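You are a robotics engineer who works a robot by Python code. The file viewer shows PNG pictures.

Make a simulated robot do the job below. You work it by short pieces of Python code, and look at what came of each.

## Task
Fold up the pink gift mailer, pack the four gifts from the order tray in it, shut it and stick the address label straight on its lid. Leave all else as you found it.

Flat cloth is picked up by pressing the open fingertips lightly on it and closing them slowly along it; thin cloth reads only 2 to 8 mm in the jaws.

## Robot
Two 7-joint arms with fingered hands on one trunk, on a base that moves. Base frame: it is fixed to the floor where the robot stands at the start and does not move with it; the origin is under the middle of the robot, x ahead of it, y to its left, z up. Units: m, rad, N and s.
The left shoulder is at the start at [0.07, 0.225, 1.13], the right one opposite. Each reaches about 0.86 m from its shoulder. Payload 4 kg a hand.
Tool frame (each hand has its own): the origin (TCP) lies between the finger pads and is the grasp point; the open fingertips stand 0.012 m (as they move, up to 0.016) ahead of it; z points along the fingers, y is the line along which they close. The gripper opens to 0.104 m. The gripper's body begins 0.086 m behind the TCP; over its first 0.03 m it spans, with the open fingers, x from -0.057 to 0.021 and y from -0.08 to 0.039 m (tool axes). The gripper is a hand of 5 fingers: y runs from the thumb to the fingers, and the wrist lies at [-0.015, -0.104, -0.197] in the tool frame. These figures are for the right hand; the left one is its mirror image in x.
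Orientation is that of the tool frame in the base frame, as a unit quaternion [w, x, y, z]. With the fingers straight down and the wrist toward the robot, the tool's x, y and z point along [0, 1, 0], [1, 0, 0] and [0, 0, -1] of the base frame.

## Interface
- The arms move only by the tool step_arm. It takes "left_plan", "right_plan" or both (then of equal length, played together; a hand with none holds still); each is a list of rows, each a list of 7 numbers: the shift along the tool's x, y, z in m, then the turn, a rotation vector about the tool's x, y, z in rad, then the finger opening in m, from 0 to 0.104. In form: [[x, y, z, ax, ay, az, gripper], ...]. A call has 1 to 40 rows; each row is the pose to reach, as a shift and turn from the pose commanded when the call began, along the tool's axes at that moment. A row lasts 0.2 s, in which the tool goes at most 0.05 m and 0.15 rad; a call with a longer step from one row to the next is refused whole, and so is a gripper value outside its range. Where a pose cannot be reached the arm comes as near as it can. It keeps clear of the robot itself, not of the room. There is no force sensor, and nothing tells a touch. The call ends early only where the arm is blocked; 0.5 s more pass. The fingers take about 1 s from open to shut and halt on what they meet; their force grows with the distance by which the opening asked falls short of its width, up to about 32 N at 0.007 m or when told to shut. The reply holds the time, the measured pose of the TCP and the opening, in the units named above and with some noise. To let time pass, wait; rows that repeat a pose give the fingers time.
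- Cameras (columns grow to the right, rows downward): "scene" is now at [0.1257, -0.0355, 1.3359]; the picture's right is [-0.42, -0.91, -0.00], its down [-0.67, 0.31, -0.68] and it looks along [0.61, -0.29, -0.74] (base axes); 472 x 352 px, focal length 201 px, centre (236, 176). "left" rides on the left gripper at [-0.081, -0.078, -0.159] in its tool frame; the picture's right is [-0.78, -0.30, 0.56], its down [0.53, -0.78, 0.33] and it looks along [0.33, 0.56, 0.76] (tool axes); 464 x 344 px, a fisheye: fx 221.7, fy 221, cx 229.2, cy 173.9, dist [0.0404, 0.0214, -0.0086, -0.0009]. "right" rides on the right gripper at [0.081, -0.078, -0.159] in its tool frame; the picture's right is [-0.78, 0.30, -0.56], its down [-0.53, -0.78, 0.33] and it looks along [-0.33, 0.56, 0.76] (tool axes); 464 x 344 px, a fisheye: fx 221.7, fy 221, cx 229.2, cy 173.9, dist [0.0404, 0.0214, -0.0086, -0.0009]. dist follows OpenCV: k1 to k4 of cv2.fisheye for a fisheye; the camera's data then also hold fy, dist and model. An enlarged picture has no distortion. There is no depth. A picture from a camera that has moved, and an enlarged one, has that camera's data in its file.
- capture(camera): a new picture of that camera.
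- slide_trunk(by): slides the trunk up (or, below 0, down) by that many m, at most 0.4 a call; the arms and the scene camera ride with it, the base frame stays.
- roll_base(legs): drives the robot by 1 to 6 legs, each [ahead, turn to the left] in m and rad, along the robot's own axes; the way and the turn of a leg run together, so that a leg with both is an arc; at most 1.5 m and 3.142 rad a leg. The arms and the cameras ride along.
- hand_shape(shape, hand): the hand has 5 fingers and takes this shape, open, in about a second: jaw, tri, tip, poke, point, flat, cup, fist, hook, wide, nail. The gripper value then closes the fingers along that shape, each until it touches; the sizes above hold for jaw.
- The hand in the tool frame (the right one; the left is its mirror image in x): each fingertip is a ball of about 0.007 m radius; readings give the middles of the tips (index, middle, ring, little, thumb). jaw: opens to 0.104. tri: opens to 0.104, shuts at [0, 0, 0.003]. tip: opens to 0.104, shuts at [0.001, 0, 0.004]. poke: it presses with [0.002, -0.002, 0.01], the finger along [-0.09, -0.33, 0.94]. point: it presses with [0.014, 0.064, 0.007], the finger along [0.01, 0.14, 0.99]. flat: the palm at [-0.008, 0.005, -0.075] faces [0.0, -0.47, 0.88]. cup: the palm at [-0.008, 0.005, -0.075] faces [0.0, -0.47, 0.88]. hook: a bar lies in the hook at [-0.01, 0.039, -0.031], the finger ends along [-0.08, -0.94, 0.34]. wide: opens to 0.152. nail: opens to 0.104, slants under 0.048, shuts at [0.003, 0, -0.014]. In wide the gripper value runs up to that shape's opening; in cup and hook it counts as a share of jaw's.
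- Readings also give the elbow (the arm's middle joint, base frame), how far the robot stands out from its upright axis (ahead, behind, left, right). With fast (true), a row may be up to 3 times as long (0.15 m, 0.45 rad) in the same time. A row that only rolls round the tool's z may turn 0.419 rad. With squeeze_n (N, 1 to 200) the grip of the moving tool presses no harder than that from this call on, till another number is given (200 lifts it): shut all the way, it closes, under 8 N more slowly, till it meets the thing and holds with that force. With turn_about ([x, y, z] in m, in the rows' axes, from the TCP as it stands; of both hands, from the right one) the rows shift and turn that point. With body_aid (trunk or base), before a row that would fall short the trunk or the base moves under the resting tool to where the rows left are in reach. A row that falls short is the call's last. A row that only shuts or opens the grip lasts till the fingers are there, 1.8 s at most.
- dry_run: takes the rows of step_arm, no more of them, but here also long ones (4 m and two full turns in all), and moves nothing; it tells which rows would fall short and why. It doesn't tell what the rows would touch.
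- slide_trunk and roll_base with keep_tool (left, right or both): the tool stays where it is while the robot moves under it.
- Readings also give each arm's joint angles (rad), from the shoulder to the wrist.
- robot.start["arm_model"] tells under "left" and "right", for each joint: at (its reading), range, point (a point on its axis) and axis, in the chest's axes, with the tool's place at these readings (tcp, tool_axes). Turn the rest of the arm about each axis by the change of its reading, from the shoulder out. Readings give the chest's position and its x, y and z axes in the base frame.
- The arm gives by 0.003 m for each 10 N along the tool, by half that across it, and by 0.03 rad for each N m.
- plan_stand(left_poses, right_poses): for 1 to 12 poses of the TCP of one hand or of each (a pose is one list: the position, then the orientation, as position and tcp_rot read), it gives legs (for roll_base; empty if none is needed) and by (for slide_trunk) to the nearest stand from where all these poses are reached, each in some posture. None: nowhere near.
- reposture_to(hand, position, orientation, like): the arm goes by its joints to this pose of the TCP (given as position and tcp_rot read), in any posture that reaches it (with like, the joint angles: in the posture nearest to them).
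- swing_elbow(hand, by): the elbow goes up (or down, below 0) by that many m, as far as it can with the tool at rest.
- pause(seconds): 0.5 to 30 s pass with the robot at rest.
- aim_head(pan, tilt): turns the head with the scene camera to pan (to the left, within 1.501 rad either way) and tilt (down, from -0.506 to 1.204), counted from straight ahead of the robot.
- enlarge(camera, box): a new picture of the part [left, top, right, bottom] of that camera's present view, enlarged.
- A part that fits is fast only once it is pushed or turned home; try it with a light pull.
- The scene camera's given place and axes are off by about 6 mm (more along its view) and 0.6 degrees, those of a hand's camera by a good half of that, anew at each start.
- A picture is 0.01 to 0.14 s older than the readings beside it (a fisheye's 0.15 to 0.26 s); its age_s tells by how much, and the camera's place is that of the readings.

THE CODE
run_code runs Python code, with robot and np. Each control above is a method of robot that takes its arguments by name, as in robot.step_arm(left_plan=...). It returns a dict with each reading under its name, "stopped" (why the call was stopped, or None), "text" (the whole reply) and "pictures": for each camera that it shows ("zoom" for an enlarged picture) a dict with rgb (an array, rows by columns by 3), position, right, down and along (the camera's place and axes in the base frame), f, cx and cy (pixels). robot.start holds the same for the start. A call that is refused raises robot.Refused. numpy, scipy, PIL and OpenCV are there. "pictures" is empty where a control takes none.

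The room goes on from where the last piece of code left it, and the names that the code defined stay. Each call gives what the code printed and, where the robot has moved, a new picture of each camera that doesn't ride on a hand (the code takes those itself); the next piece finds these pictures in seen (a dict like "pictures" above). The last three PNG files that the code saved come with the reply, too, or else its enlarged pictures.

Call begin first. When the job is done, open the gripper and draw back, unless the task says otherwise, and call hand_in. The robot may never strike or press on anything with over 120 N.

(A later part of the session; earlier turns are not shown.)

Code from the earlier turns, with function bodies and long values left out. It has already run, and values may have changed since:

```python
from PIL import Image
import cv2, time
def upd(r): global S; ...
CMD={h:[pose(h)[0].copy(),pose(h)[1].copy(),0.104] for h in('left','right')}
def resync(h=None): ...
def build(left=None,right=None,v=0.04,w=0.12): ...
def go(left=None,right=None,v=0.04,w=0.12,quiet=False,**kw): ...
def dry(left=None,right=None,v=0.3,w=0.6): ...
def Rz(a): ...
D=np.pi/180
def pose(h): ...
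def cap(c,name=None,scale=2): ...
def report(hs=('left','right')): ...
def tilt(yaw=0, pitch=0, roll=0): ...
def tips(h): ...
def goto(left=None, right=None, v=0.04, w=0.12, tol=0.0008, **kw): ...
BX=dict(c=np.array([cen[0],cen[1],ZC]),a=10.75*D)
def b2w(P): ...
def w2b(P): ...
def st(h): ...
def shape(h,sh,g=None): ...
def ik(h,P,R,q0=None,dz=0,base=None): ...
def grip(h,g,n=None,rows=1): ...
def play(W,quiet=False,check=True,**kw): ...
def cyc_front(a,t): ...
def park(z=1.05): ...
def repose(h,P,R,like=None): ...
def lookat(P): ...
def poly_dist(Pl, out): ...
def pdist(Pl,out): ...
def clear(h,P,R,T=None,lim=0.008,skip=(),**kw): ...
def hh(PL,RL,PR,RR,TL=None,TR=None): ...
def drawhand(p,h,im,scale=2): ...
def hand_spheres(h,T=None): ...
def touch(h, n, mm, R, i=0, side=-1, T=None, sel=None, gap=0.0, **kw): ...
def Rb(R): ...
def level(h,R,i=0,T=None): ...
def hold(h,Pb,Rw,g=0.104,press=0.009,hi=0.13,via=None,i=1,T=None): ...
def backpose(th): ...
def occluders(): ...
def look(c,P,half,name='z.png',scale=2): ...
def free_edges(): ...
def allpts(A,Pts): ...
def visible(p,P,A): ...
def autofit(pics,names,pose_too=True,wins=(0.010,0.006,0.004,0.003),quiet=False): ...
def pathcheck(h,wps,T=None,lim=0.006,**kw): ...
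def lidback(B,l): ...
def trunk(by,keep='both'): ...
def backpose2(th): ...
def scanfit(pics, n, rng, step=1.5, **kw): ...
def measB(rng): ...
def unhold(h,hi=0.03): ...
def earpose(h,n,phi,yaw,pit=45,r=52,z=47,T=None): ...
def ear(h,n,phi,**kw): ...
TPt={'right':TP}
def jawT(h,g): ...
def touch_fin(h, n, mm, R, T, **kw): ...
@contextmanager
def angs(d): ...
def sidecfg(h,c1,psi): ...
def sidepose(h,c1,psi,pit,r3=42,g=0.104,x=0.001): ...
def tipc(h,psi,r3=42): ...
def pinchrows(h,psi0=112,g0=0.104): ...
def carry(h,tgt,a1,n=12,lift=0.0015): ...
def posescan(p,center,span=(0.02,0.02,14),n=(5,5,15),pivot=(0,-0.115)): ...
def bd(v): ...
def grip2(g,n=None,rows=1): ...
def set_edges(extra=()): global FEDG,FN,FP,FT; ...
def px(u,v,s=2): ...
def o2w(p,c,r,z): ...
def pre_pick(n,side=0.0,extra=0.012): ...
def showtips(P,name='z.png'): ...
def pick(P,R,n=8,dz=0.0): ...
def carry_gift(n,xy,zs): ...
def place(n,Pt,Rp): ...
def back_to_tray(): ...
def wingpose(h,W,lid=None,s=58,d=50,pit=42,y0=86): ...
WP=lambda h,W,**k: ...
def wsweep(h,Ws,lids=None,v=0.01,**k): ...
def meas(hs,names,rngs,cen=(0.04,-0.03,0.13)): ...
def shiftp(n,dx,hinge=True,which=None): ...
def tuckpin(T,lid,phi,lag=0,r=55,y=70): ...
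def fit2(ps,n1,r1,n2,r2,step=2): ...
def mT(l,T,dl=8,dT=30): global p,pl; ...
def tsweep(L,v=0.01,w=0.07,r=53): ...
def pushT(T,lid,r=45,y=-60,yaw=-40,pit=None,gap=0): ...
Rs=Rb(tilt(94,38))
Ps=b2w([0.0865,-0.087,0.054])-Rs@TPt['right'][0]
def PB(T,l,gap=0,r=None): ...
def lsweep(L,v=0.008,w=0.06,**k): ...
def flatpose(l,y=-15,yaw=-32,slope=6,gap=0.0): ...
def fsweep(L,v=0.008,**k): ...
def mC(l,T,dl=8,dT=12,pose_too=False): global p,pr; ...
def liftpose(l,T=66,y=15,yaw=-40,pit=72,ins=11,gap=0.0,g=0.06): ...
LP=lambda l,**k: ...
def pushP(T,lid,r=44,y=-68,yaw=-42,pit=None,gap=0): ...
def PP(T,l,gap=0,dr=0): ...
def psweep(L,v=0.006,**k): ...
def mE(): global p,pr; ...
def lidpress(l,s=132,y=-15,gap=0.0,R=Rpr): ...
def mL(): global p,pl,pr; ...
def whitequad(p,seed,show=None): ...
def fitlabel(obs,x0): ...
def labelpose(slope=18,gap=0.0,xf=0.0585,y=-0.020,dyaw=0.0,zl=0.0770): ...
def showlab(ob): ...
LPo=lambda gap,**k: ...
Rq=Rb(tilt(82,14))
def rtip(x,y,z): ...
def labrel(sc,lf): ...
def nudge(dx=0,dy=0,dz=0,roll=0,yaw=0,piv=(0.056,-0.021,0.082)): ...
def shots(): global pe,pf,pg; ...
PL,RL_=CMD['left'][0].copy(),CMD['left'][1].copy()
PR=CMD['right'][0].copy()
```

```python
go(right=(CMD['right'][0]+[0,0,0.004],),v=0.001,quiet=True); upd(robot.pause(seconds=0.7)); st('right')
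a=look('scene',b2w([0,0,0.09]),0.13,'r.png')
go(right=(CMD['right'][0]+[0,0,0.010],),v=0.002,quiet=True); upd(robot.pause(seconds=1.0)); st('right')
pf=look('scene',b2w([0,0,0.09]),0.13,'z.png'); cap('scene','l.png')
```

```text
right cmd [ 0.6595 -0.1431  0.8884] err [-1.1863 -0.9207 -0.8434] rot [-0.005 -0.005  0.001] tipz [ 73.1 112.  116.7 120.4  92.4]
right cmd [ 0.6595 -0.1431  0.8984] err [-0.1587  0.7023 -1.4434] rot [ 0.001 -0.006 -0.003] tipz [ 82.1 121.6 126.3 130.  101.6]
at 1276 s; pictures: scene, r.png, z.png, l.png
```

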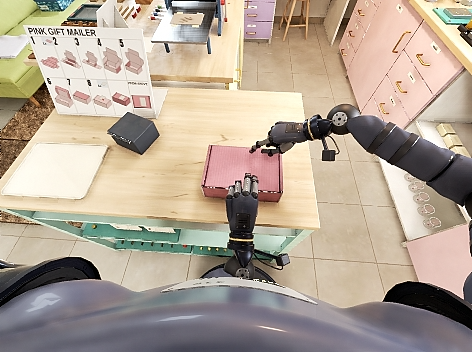

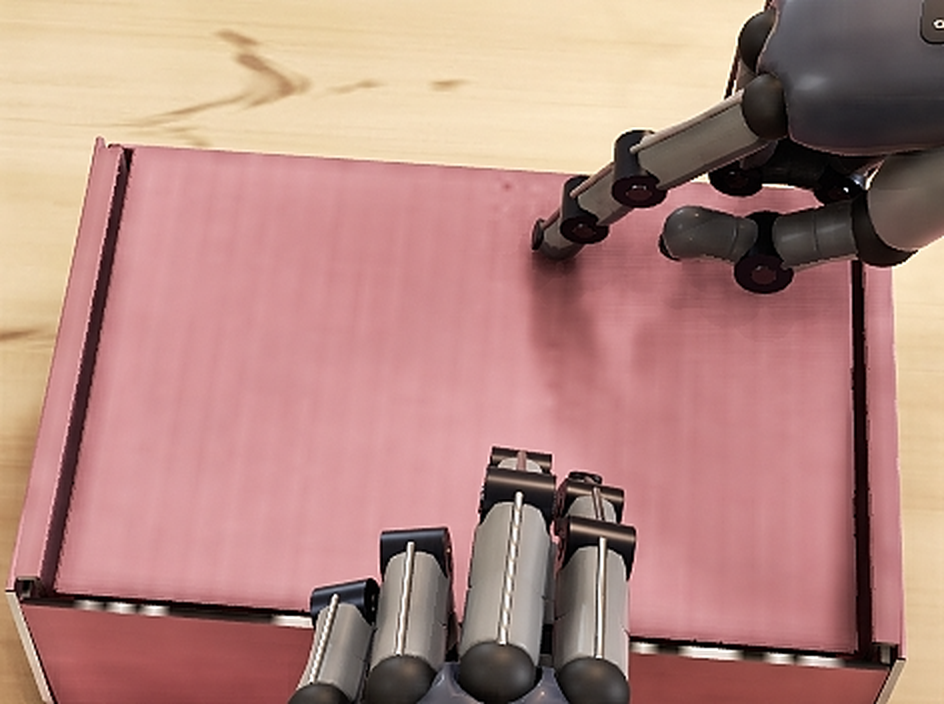

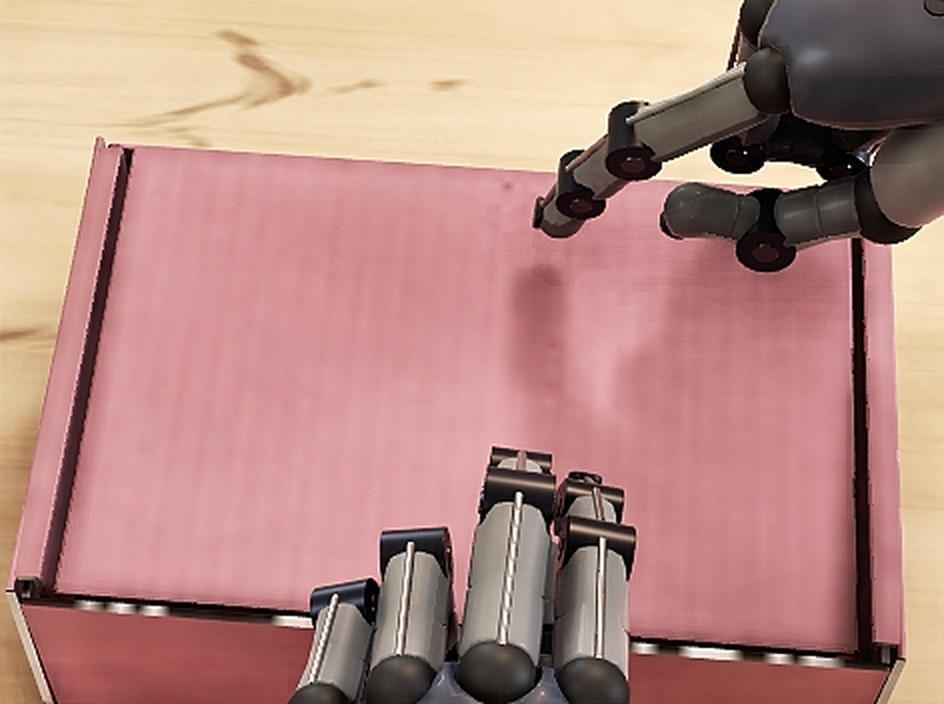

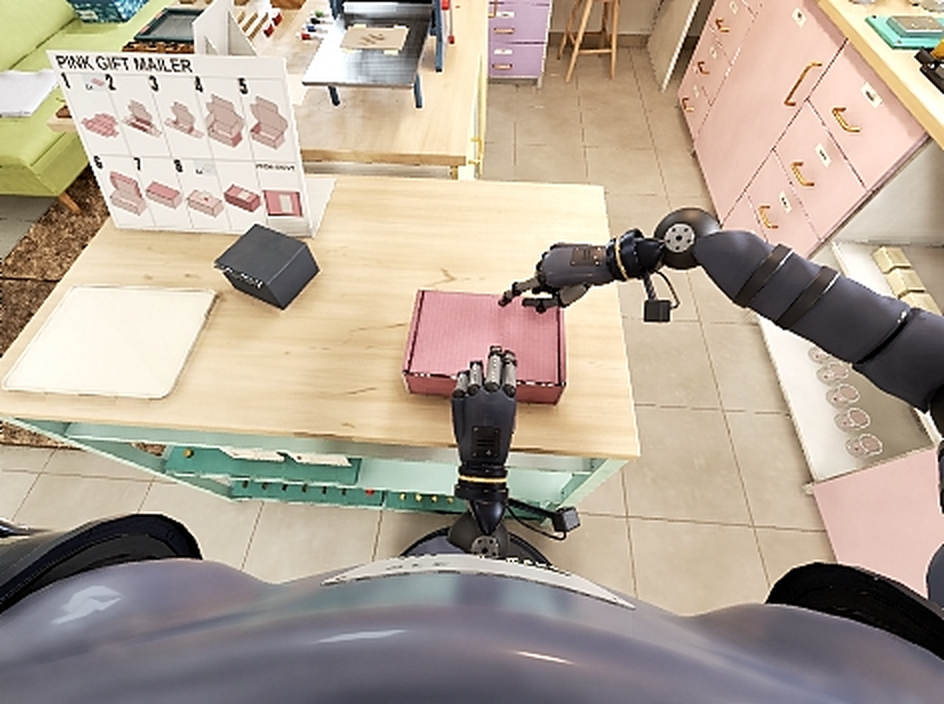

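```python
goto(right=(np.array([0.76,-0.22,1.0]),Rb(tilt(70,14)),0.0),left=[(PL+bd([-0.04,0.03,0.02]),RL_,0.008),(np.array([0.55,0.16,1.0]),tilt(-20,60),0.008)],v=0.025)
cap('right','r.png'); cap('left','l.png')
upd(robot.aim_head(pan=0.0,tilt=1.1)); cap('scene','z.png')
```

```text
left pos [0.5501 0.1601 0.9989] err [ 0.0001  0.0001 -0.0011] rot err 0.004 gap 0.0083 elbow [0.14 0.46 1.11] q [-0.75  1.14 -0.14  2.42  1.56  0.64 -0.89]
right pos [ 0.76   -0.2197  0.9997] err [ 0.      0.0003 -0.0003] rot err 0.005 gap 0.0962 elbow [ 0.45 -0.51  1.14] q [ 1.18  0.81 -1.14  1.45  1.87 -0.97 -0.78]
at 1282 s; pictures: scene, r.png, l.png, z.png
```

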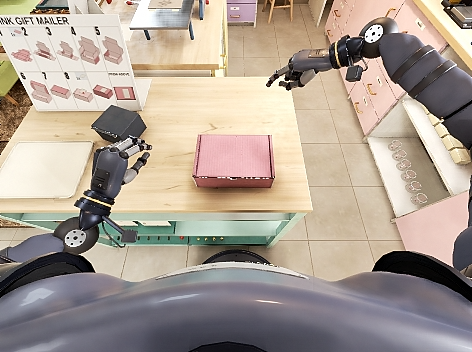

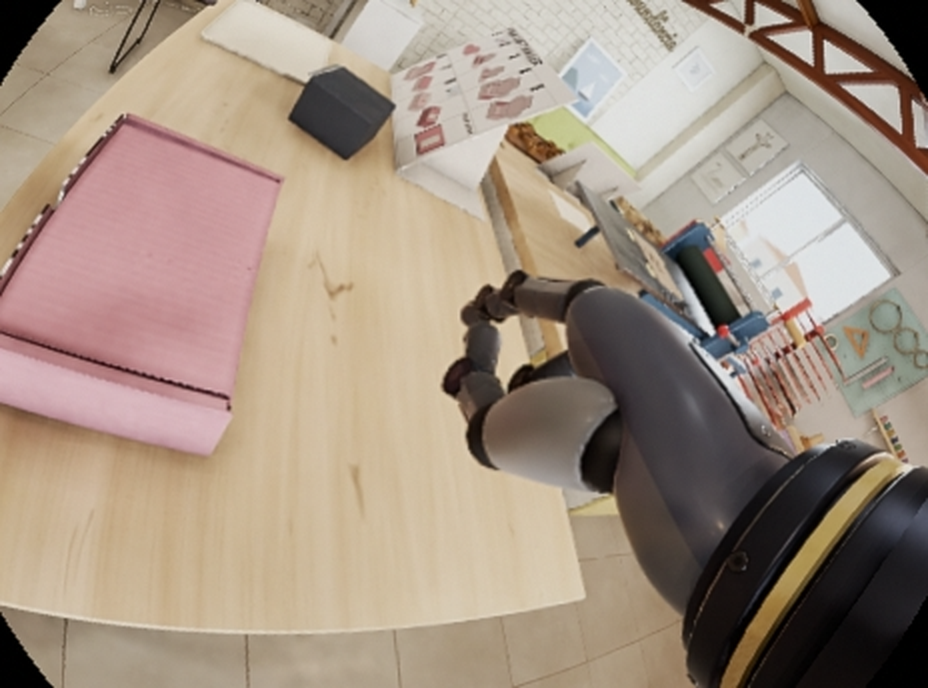

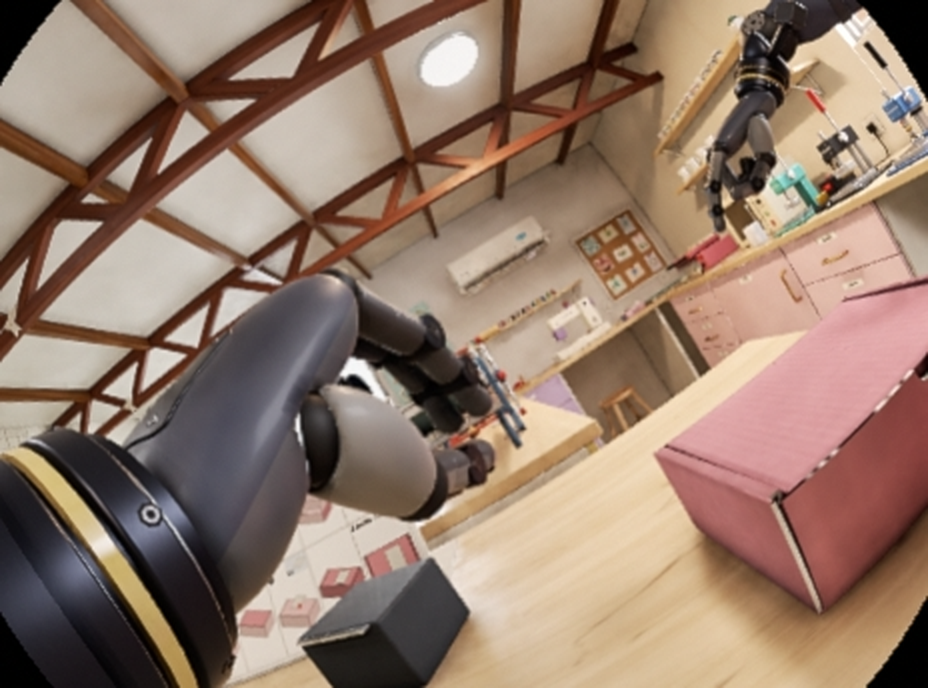

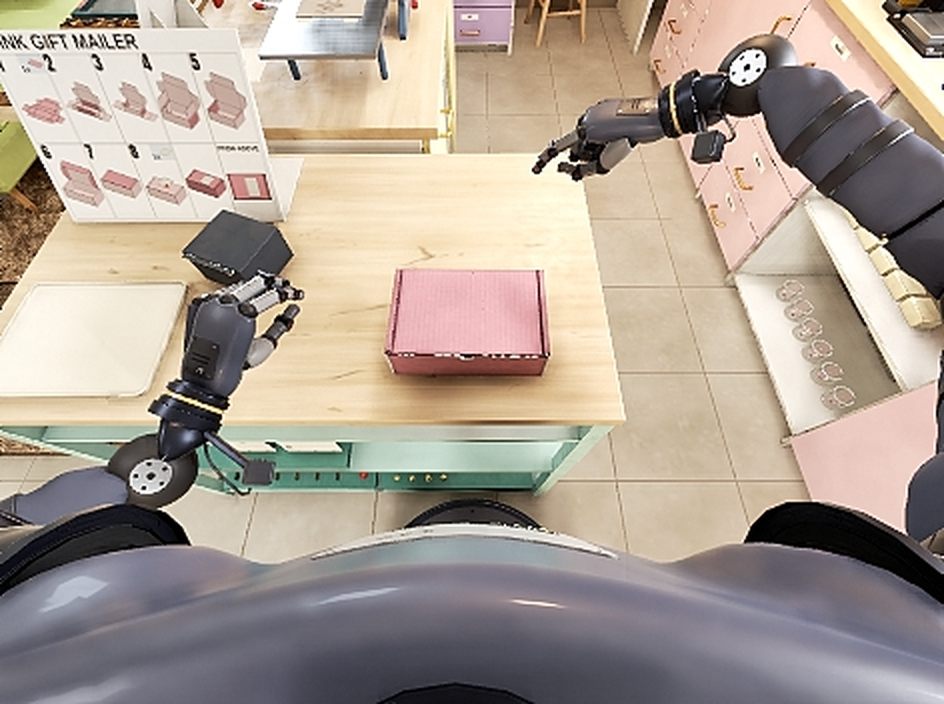

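```python
look('right',b2w([0,-0.02,0.075]),0.075,'r.png'); look('scene',b2w([-0.075,-0.09,0.075]),0.04,'z.png'); look('left',b2w([-0.075,0.105,0.07]),0.03,'l.png');
```

```text
at 1282 s; pictures: r.png, z.png, l.png
```

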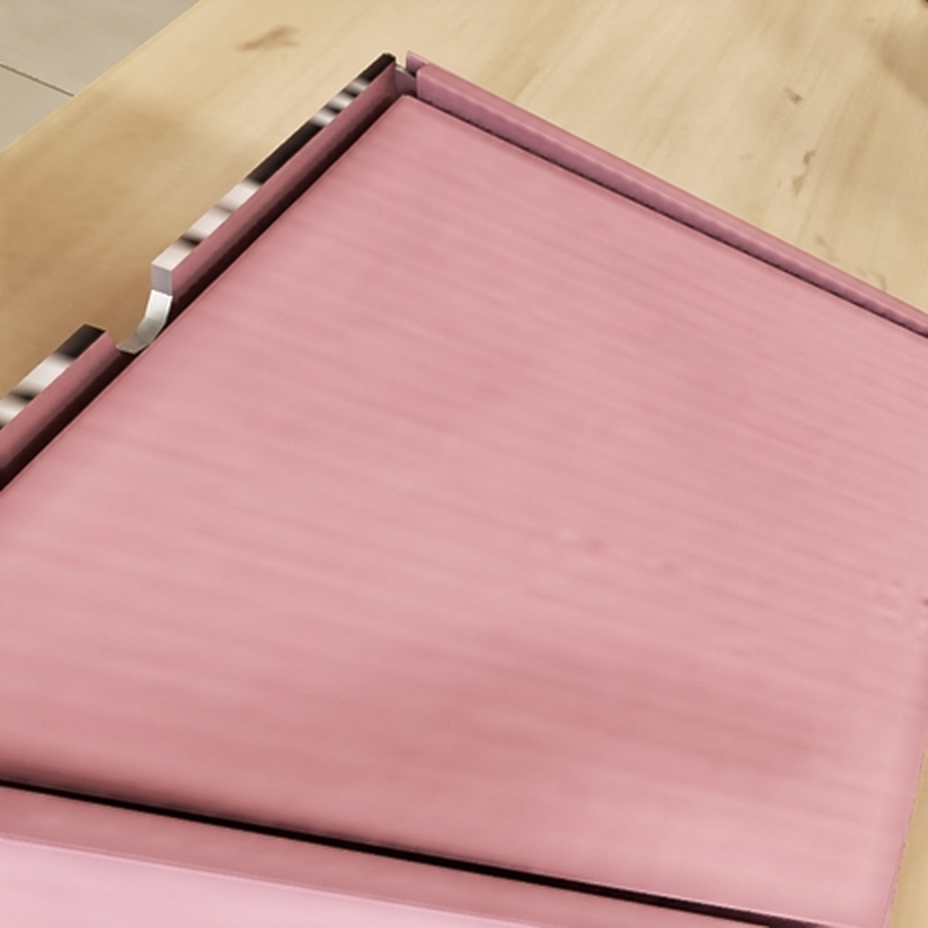

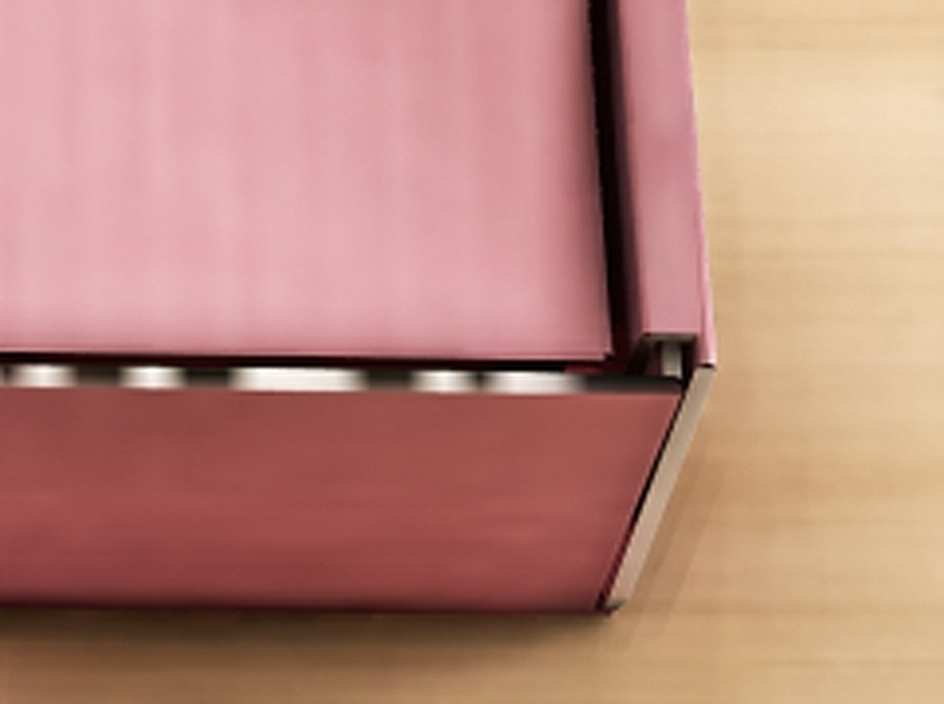

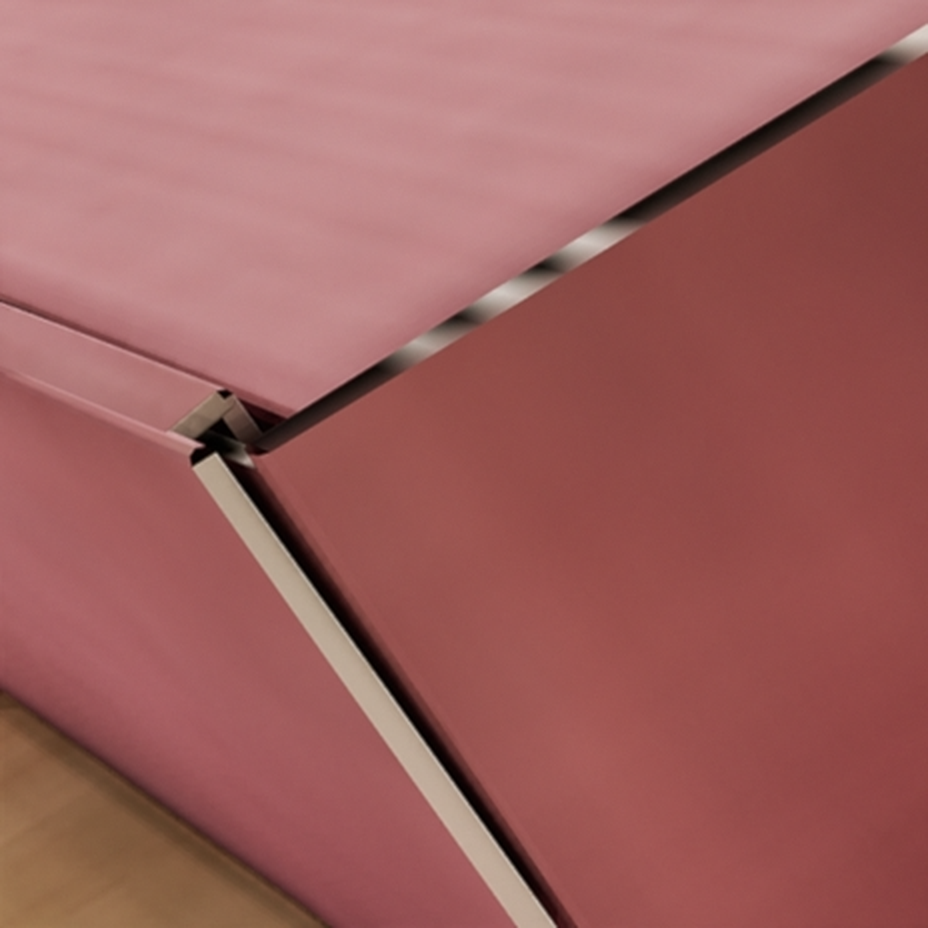

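```python
CAMT={'right':np.array([0.081,-0.078,-0.159]),'left':np.array([-0.081,-0.078,-0.159])}
HOLE=np.array([-0.0755,-0.1045,0.070])
def peekpose(az,el,dist,R):
    d=np.array([np.cos(el*D)*np.cos(az*D),np.cos(el*D)*np.sin(az*D),-np.sin(el*D)])
    return b2w(HOLE-d*dist)-R@CAMT['right']
Rk=Rb(tilt(28,38))
for az,el in((50,33),(40,42),(60,30),(30,48)):
    P=peekpose(az,el,0.14,Rk); print(P.round(3),clear('right',P,Rk,TPt['right'],0.03),ik('right',P,Rk)[0].round(2))
P=peekpose(48,36,0.14,Rk)
wr=[(np.array([0.70,-0.27,0.98]),Rb(tilt(45,30)),0.0),(P,Rk,0.0)]
print(pathcheck('right',wr,TPt['right'],lim=0.015)); d=dry(right=wr)
```

```text
[ 0.629 -0.251  0.891] [] [ 0.65  1.22 -1.44  2.14  2.27  0.58 -1.2 ]
[ 0.626 -0.228  0.909] [] [ 0.72  1.19 -1.49  2.21  2.4   0.65 -1.32]
[ 0.644 -0.267  0.885] [] [ 0.64  1.23 -1.4   2.08  2.21  0.52 -1.12]
[ 0.625 -0.208  0.919] [] [ 0.77  1.15 -1.52  2.25  2.49  0.71 -1.41]
path 15 rows; clear
True
every row is in reach
right fingertips at the last pose, as now bent (base frame): [[0.56, -0.416, 0.936], [0.475, -0.452, 0.938], [0.471, -0.467, 0.941], [0.47, -0.48, 0.945], [0.519, -0.418, 0.938]]
at 1282 s; pictures: scene
```

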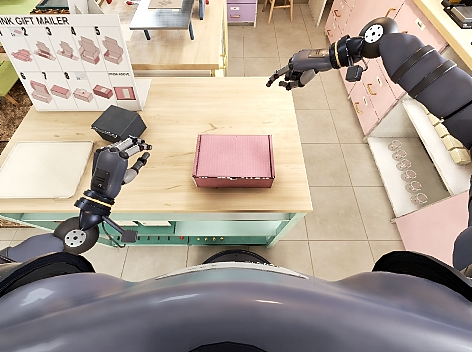

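```python
go(right=wr,v=0.03,quiet=True)
def peek(lst,dist=0.13,R=Rk):
    ims=[]
    for az,el in lst:
        P=peekpose(az,el,dist,R); assert not clear('right',P,R,TPt['right'],0.012)
        go(right=(P,R,0.0),v=0.02,quiet=True); upd(robot.pause(seconds=0.5))
        p_=look('right',b2w(HOLE),0.016,None); im=p_['rgb'].astype(float)/255
        im=(im**0.6*255).astype(np.uint8); im=cv2.resize(im,(400,400),interpolation=cv2.INTER_CUBIC); cv2.putText(im,'%d %d'%(az,el),(5,20),0,0.6,(0,0,255),2); ims.append(im)
    while len(ims)%3: ims.append(ims[0]*0)
    Image.fromarray(np.vstack([np.hstack(ims[i:i+3]) for i in range(0,len(ims),3)])).save('z.png')
peek([(48,36),(60,30),(60,42),(40,45),(35,35),(50,52)])
```

```text
at 1292 s; pictures: scene, z.png
```

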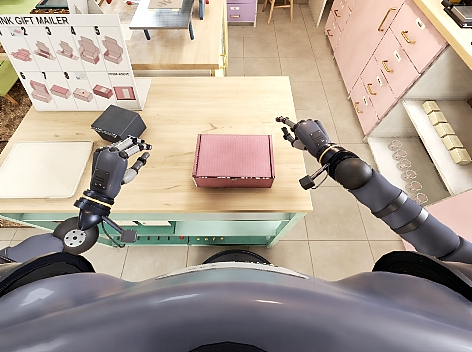

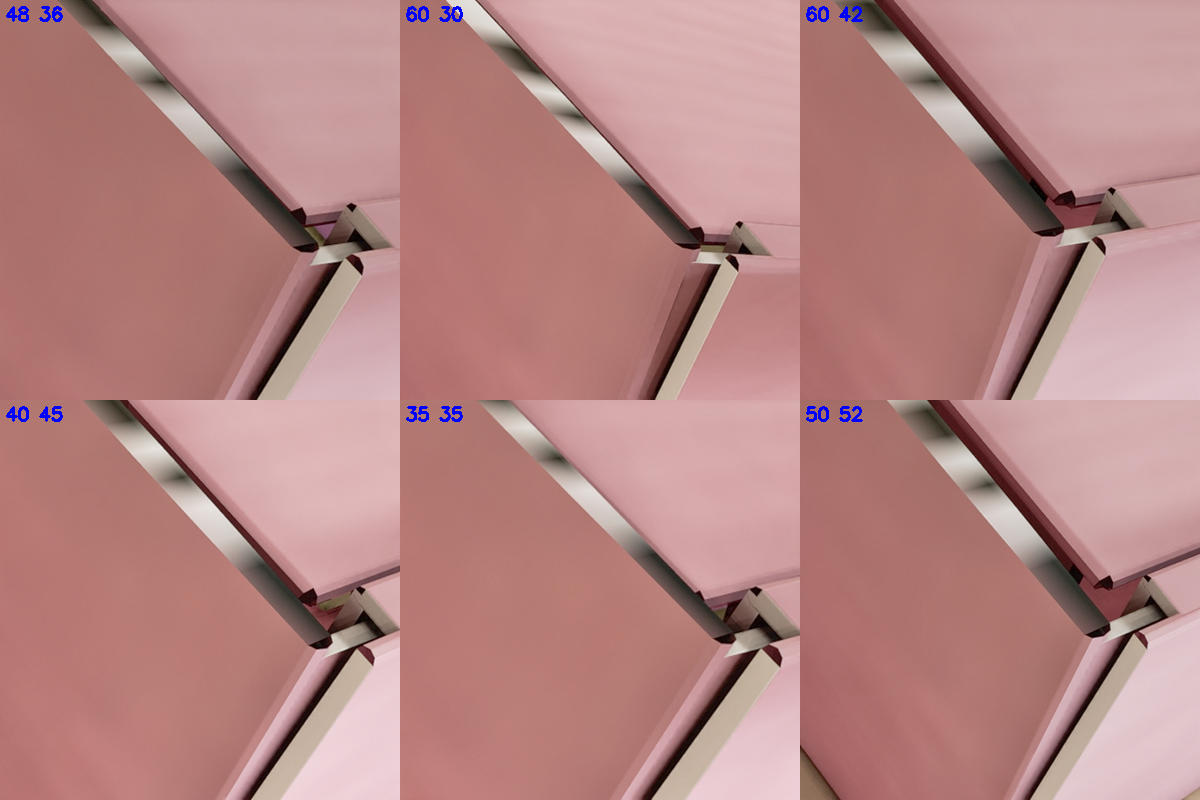

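```python
HOLE=np.array([-0.0765,-0.109,0.071])
def peek(lst,dist=0.11,R=Rk,half=0.008):
    ims=[]
    for az,el in lst:
        P=peekpose(az,el,dist,R); c=clear('right',P,R,TPt['right'],0.012)
        if c: print(az,el,c); continue
        go(right=(P,R,0.0),v=0.02,quiet=True); upd(robot.pause(seconds=0.5))
        p_=look('right',b2w(HOLE),half,None); im=p_['rgb'].astype(float)/255
        d=b2w(HOLE)-p_['position']; d=Rz(-BX['a'])@d/np.linalg.norm(d)
        im=(im**0.55*255).astype(np.uint8); im=cv2.resize(im,(400,400),interpolation=cv2.INTER_CUBIC)
        cv2.putText(im,'%d %d -> %s'%(az,el,((HOLE+d*(0.036-HOLE[2])/d[2])[:2]*1000).round()),(5,20),0,0.6,(0,0,255),2); ims.append(im)
    while len(ims)%3: ims.append(ims[0]*0)
    Image.fromarray(np.vstack([np.hstack(ims[i:i+3]) for i in range(0,len(ims),3)])).save('z.png')
peek([(48,34),(48,30),(52,27),(58,30),(58,26),(64,25),(44,32),(54,33),(54,23)])
```

```text
at 1303 s; pictures: scene, z.png
```

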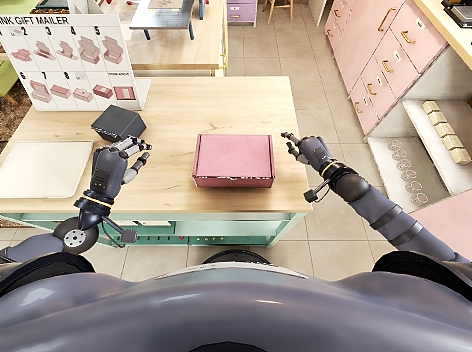

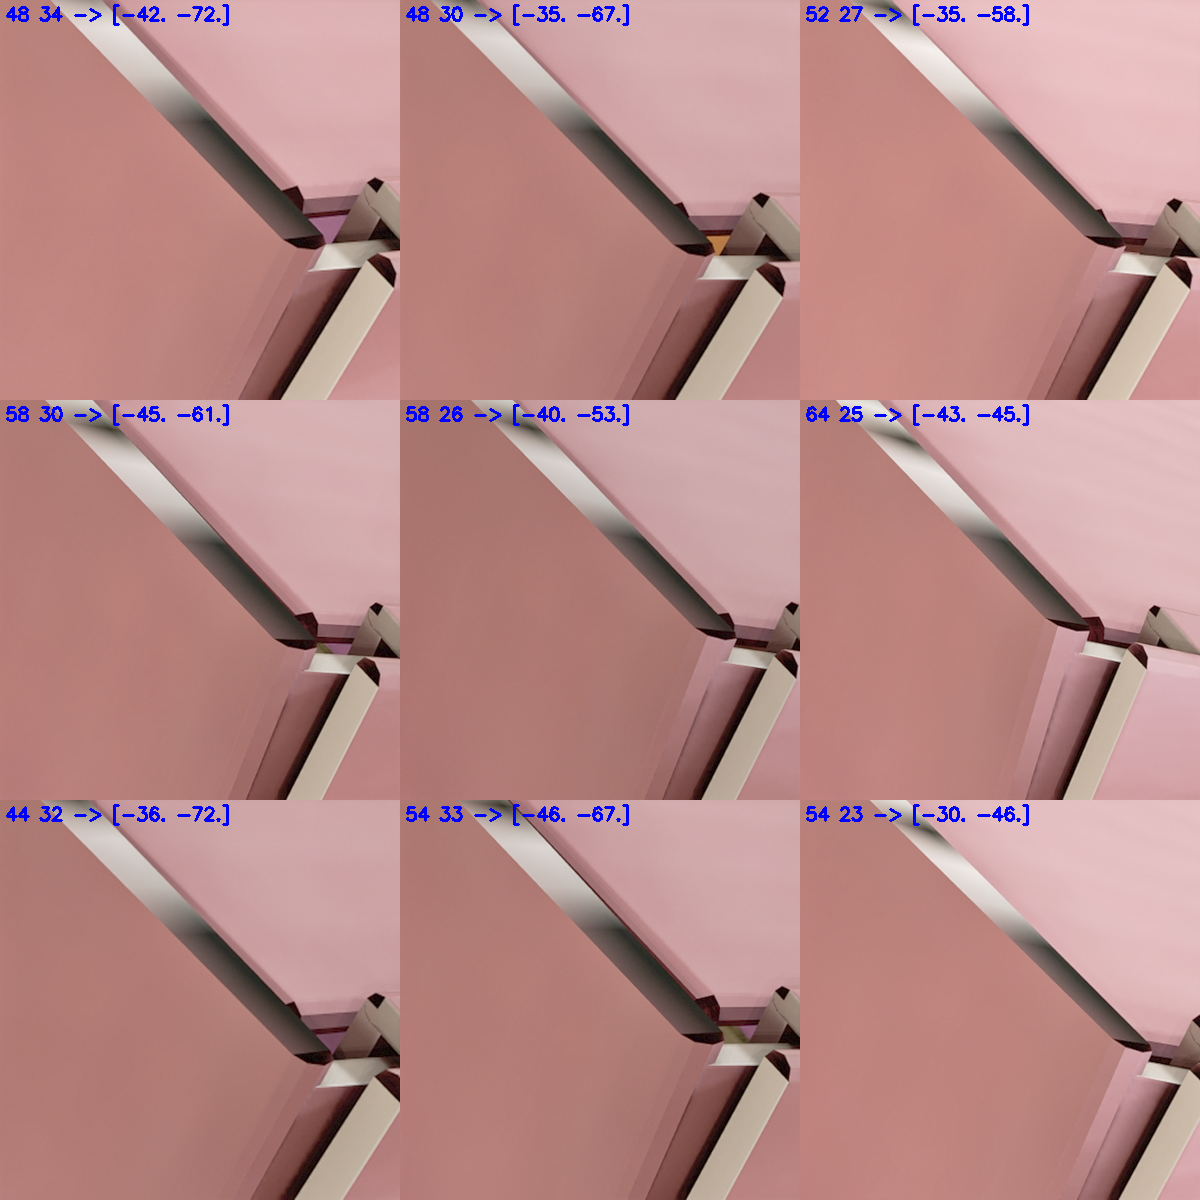

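```python
Rk2=Rb(tilt(78,30)); HOLE=np.array([0.0745,-0.1085,0.076])
P=peekpose(108,30,0.12,Rk2); print(P.round(3),clear('right',P,Rk2,TPt['right'],0.02),ik('right',P,Rk2,dz=-0.1)[:2])
goto(right=[(np.array([0.68,-0.28,0.95]),Rb(tilt(50,32)),0.0),(np.array([0.74,-0.22,0.96]),Rb(tilt(70,30)),0.0)],v=0.03)
trunk(-0.09,'right'); resync()
wr=[(P+[-0.02,-0.03,0.04],Rk2,0.0),(P,Rk2,0.0)]
pathcheck('right',wr,TPt['right'],lim=0.012); d=dry(right=wr)
```

```text
[ 0.821 -0.145  0.86 ] [] (array([ 0.8656,  0.1687, -0.1688,  0.948 ,  1.3582, -1.4173, -1.2559]), np.float64(2.1398387592240303e-05))
right pos [ 0.7392 -0.2211  0.9597] err [-0.0008 -0.0011 -0.0003] rot err 0.009 gap 0.0962 elbow [ 0.45 -0.53  1.23] q [ 1.66  0.88 -2.17  1.5   0.17  0.57  1.21]
None [] [0.1241, -0.1076, 1.1361]
left pos [0.5492 0.1603 0.9095] err [-0.0008  0.0003 -0.0905] rot err 0.004 gap 0.0083 elbow [0.14 0.46 1.02] q [-0.74  1.14 -0.15  2.42  1.55  0.64 -0.88]
right pos [ 0.7382 -0.2211  0.9587] err [-0.0018 -0.0011 -0.0013] rot err 0.009 gap 0.0962 elbow [ 0.43 -0.54  1.2 ] q [ 1.92  0.9  -2.28  1.58  0.12  0.58  1.41]
path 11 rows; clear
every row is in reach
right fingertips at the last pose, as now bent (base frame): [[0.746, -0.351, 0.892], [0.719, -0.438, 0.907], [0.729, -0.451, 0.91], [0.738, -0.459, 0.914], [0.721, -0.383, 0.9]]
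at 1308 s; pictures: scene
```

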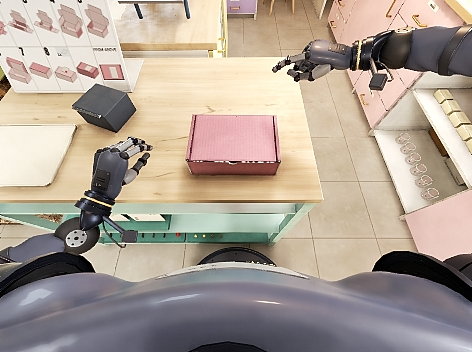

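```python
import inspect
print(HOLE, len(wr))
report()
```

```text
[ 0.0745 -0.1085  0.076 ] 2
left pos [0.5492 0.1603 0.9095] err [0. 0. 0.] rot err 0.0 gap 0.0083 elbow [0.14 0.46 1.02] q [-0.74  1.14 -0.15  2.42  1.55  0.64 -0.88]
right pos [ 0.7382 -0.2211  0.9587] err [0. 0. 0.] rot err 0.0 gap 0.0962 elbow [ 0.43 -0.54  1.2 ] q [ 1.92  0.9  -2.28  1.58  0.12  0.58  1.41]
at 1308 s; pictures: none, as the robot has not moved
```

```python
go(right=wr,v=0.03)
peek([(108,30),(104,27),(112,27),(108,24),(114,22),(104,21)],dist=0.12,R=Rk2)
report()
```

```text
right pos [ 0.8212 -0.1451  0.8621] err [0.0006 0.0001 0.0023] rot err 0.002 gap 0.0962 elbow [ 0.52 -0.42  1.11] q [ 1.51  0.47 -2.07  0.9   0.14  0.87  1.31]
left pos [0.5509 0.1607 0.9085] err [ 0.0017  0.0004 -0.001 ] rot err 0.0 gap 0.0083 elbow [0.14 0.46 1.02] q [-0.74  1.14 -0.16  2.41  1.54  0.64 -0.88]
right pos [ 0.817  -0.154   0.8429] err [0.0017 0.0009 0.0001] rot err 0.002 gap 0.0962 elbow [ 0.52 -0.42  1.1 ] q [ 1.46  0.48 -2.05  0.89  0.13  0.88  1.28]
at 1317 s; pictures: scene, z.png
```

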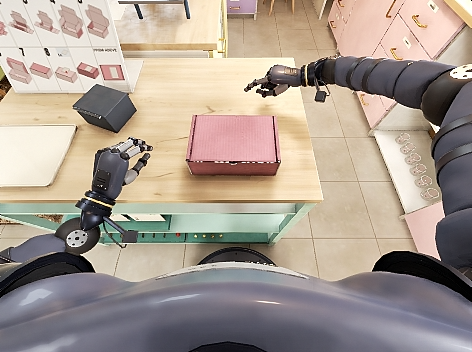

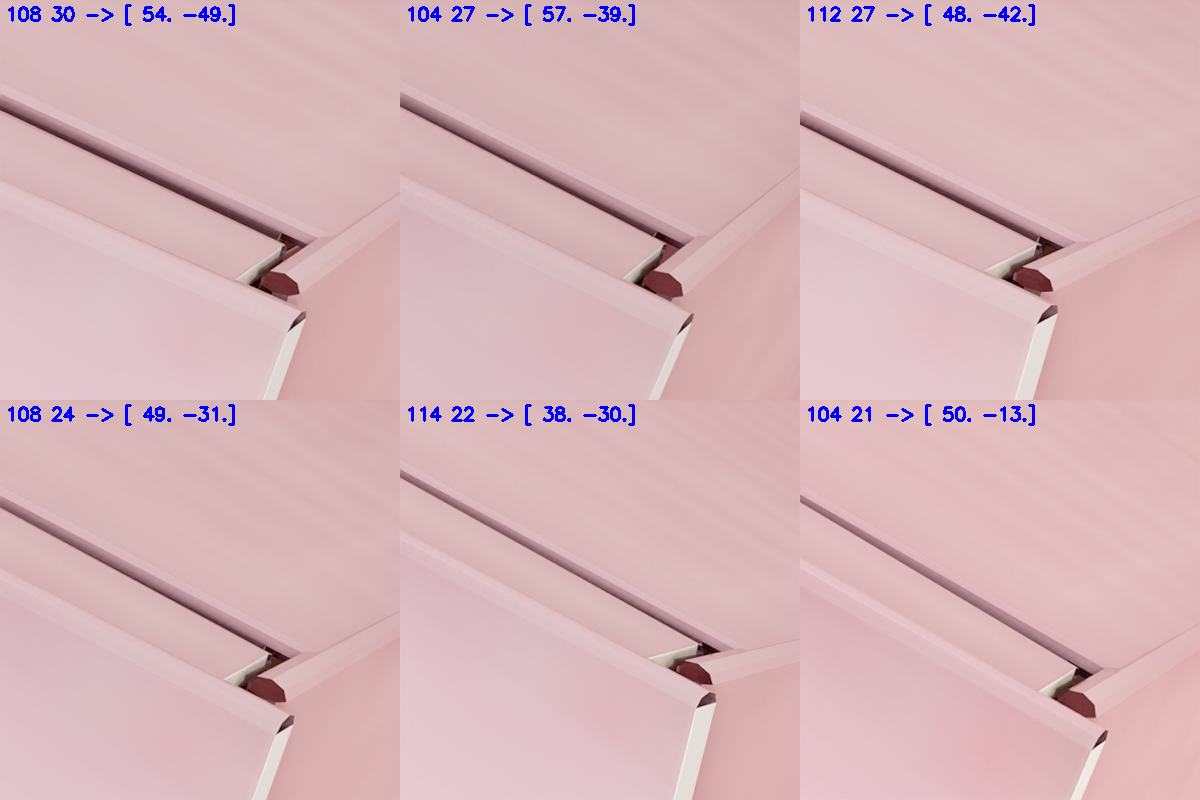

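```python
P,R=pose('right'); go(right=(P+np.array([0.0,-0.02,0.06]),R,0.0),v=0.04)
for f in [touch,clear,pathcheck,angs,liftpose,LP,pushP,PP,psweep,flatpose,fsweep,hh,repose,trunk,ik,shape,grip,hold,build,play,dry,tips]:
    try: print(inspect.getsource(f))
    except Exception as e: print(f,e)
print(TPt); print(Ps,Rs)
```

```text
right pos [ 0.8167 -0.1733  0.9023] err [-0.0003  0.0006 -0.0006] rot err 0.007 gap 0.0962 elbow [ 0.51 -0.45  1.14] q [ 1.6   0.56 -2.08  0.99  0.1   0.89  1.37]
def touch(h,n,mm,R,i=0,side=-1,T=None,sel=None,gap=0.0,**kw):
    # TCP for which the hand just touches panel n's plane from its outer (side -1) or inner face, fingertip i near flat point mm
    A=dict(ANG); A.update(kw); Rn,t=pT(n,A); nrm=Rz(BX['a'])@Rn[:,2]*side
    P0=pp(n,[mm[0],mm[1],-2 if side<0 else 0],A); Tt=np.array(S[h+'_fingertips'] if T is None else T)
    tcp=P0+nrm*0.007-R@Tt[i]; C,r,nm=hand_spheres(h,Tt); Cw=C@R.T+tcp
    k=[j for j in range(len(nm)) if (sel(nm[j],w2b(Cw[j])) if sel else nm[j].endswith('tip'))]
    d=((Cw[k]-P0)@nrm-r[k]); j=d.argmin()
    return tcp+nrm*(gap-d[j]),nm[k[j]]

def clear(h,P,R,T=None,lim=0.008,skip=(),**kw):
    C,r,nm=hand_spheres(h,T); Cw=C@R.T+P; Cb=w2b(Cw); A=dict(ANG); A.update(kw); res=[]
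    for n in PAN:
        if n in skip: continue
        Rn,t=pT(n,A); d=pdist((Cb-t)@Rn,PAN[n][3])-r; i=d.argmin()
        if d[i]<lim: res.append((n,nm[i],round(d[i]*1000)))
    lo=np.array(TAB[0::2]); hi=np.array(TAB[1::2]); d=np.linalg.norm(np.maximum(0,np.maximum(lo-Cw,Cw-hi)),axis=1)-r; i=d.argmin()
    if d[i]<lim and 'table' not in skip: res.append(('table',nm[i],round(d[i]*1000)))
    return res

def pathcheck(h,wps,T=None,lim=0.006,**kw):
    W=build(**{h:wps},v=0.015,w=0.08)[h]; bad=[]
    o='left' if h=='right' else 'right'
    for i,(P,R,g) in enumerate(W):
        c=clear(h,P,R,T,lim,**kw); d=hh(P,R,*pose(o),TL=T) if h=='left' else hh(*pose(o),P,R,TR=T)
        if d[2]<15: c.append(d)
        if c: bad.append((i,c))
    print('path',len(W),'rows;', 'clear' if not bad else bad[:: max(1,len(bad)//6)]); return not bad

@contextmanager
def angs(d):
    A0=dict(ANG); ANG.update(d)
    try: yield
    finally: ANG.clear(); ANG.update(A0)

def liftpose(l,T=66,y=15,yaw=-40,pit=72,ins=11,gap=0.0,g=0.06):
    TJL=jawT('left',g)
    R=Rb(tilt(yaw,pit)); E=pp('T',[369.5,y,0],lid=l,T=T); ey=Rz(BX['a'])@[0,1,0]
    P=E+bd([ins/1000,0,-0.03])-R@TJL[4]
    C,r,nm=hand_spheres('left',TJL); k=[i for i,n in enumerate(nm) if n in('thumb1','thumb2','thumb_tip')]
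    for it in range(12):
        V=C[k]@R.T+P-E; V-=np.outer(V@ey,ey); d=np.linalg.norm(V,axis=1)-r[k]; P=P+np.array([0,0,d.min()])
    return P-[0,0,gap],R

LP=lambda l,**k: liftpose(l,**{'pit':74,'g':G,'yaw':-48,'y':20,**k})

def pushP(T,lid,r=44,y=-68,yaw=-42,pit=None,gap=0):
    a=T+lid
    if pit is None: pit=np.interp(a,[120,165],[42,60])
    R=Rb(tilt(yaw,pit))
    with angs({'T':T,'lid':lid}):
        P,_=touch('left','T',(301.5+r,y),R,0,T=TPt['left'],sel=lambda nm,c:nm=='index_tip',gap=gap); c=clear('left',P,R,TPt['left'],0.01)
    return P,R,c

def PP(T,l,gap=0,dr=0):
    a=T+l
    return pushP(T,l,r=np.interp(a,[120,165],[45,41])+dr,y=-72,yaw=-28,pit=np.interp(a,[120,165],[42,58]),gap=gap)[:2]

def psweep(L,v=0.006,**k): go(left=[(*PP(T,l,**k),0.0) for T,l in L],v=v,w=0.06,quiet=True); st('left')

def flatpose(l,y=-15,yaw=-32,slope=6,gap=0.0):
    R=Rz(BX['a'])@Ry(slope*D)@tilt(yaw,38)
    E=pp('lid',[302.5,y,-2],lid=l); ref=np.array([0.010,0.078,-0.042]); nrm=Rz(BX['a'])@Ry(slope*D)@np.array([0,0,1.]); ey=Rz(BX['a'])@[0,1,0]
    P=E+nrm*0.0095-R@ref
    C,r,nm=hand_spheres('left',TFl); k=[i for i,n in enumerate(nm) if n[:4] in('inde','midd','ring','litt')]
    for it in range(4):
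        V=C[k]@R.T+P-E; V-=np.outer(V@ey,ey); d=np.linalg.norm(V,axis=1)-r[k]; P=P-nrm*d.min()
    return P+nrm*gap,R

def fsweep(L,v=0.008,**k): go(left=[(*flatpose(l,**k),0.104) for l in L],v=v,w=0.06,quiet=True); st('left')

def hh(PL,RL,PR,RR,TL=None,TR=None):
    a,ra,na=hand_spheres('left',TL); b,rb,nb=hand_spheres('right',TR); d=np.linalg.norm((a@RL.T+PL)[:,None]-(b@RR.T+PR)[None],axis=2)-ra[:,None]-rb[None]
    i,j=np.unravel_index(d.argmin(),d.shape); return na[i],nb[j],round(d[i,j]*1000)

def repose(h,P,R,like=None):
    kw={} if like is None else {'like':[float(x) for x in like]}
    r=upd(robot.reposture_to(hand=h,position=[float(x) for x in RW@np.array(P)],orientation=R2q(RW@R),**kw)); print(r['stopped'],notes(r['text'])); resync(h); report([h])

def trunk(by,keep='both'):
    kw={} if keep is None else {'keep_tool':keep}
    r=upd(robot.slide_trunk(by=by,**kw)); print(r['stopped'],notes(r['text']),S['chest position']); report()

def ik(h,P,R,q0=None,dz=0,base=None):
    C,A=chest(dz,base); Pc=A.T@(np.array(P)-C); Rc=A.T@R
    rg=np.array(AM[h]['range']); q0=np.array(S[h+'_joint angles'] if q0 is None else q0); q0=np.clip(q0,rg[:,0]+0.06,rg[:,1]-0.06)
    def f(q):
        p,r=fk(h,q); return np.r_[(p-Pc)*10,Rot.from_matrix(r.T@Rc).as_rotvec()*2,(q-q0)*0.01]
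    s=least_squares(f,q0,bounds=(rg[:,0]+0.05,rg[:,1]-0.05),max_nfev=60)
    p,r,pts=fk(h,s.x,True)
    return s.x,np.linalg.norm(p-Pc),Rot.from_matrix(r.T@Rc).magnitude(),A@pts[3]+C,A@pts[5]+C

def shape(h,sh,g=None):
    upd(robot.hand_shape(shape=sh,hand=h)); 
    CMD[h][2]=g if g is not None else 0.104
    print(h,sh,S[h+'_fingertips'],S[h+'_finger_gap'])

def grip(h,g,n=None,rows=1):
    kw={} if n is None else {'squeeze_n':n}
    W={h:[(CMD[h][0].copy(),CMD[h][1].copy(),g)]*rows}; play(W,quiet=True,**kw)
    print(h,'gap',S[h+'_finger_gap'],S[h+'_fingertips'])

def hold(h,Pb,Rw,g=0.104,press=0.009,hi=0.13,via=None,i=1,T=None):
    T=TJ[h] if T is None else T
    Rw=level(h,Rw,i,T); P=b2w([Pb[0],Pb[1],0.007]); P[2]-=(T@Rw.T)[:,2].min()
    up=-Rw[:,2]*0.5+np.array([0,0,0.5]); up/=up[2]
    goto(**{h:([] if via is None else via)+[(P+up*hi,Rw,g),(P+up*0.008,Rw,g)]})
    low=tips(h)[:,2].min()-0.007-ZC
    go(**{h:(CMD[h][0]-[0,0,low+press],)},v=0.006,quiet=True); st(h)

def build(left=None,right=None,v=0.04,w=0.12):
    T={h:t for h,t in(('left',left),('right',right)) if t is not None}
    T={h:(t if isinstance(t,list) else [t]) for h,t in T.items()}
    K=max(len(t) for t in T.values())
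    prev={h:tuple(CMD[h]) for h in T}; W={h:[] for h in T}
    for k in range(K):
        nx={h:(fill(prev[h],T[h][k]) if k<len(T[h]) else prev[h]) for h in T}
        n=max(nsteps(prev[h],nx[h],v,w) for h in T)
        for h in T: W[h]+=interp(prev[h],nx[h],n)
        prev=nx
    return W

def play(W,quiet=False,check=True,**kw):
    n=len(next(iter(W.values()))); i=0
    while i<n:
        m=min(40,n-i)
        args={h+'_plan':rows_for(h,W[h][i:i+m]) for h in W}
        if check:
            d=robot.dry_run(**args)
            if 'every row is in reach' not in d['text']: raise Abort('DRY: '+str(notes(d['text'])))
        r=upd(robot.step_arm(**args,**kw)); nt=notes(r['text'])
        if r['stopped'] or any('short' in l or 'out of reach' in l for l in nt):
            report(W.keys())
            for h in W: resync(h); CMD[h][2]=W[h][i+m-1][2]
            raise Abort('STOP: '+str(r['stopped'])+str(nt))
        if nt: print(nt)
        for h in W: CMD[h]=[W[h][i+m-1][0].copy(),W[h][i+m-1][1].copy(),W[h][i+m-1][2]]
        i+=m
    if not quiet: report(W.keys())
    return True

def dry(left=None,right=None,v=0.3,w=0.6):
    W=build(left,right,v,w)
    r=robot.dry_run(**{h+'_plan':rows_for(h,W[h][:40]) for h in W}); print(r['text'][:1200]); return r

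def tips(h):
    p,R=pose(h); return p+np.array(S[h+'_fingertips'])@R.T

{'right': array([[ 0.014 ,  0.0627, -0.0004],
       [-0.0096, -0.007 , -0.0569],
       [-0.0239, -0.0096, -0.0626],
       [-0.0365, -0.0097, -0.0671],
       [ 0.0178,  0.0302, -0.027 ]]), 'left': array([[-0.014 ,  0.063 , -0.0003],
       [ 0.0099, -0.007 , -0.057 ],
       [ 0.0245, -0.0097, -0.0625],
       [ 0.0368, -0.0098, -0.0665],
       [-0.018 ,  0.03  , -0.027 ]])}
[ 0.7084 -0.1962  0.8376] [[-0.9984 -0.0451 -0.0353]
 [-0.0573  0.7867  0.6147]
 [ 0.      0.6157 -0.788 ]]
at 1317 s; pictures: scene
```

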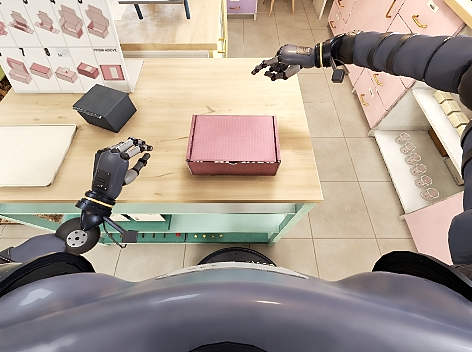

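```python
ims=[]
for pan,tl in [(-1.2,0.9),(-0.5,0.5),(0.5,0.5),(1.2,0.9)]:
    upd(robot.aim_head(pan=pan,tilt=tl)); p=cap('scene',''); ims.append(cv2.resize(p['rgb'],None,fx=1.6,fy=1.6,interpolation=cv2.INTER_CUBIC))
Image.fromarray(np.vstack([np.hstack(ims[:2]),np.hstack(ims[2:])])).save('z.png')
upd(robot.aim_head(pan=0,tilt=1.1))
a=cap('left',''); b=cap('right','')
Image.fromarray(np.hstack([cv2.resize(a['rgb'],None,fx=1.6,fy=1.6,interpolation=cv2.INTER_CUBIC),cv2.resize(b['rgb'],None,fx=1.6,fy=1.6,interpolation=cv2.INTER_CUBIC)])).save('l.png')
p=look('scene',b2w([-0.08,0,0.07]),0.05,'r.png')
```

```text
at 1326 s; pictures: scene, z.png, l.png, r.png
```

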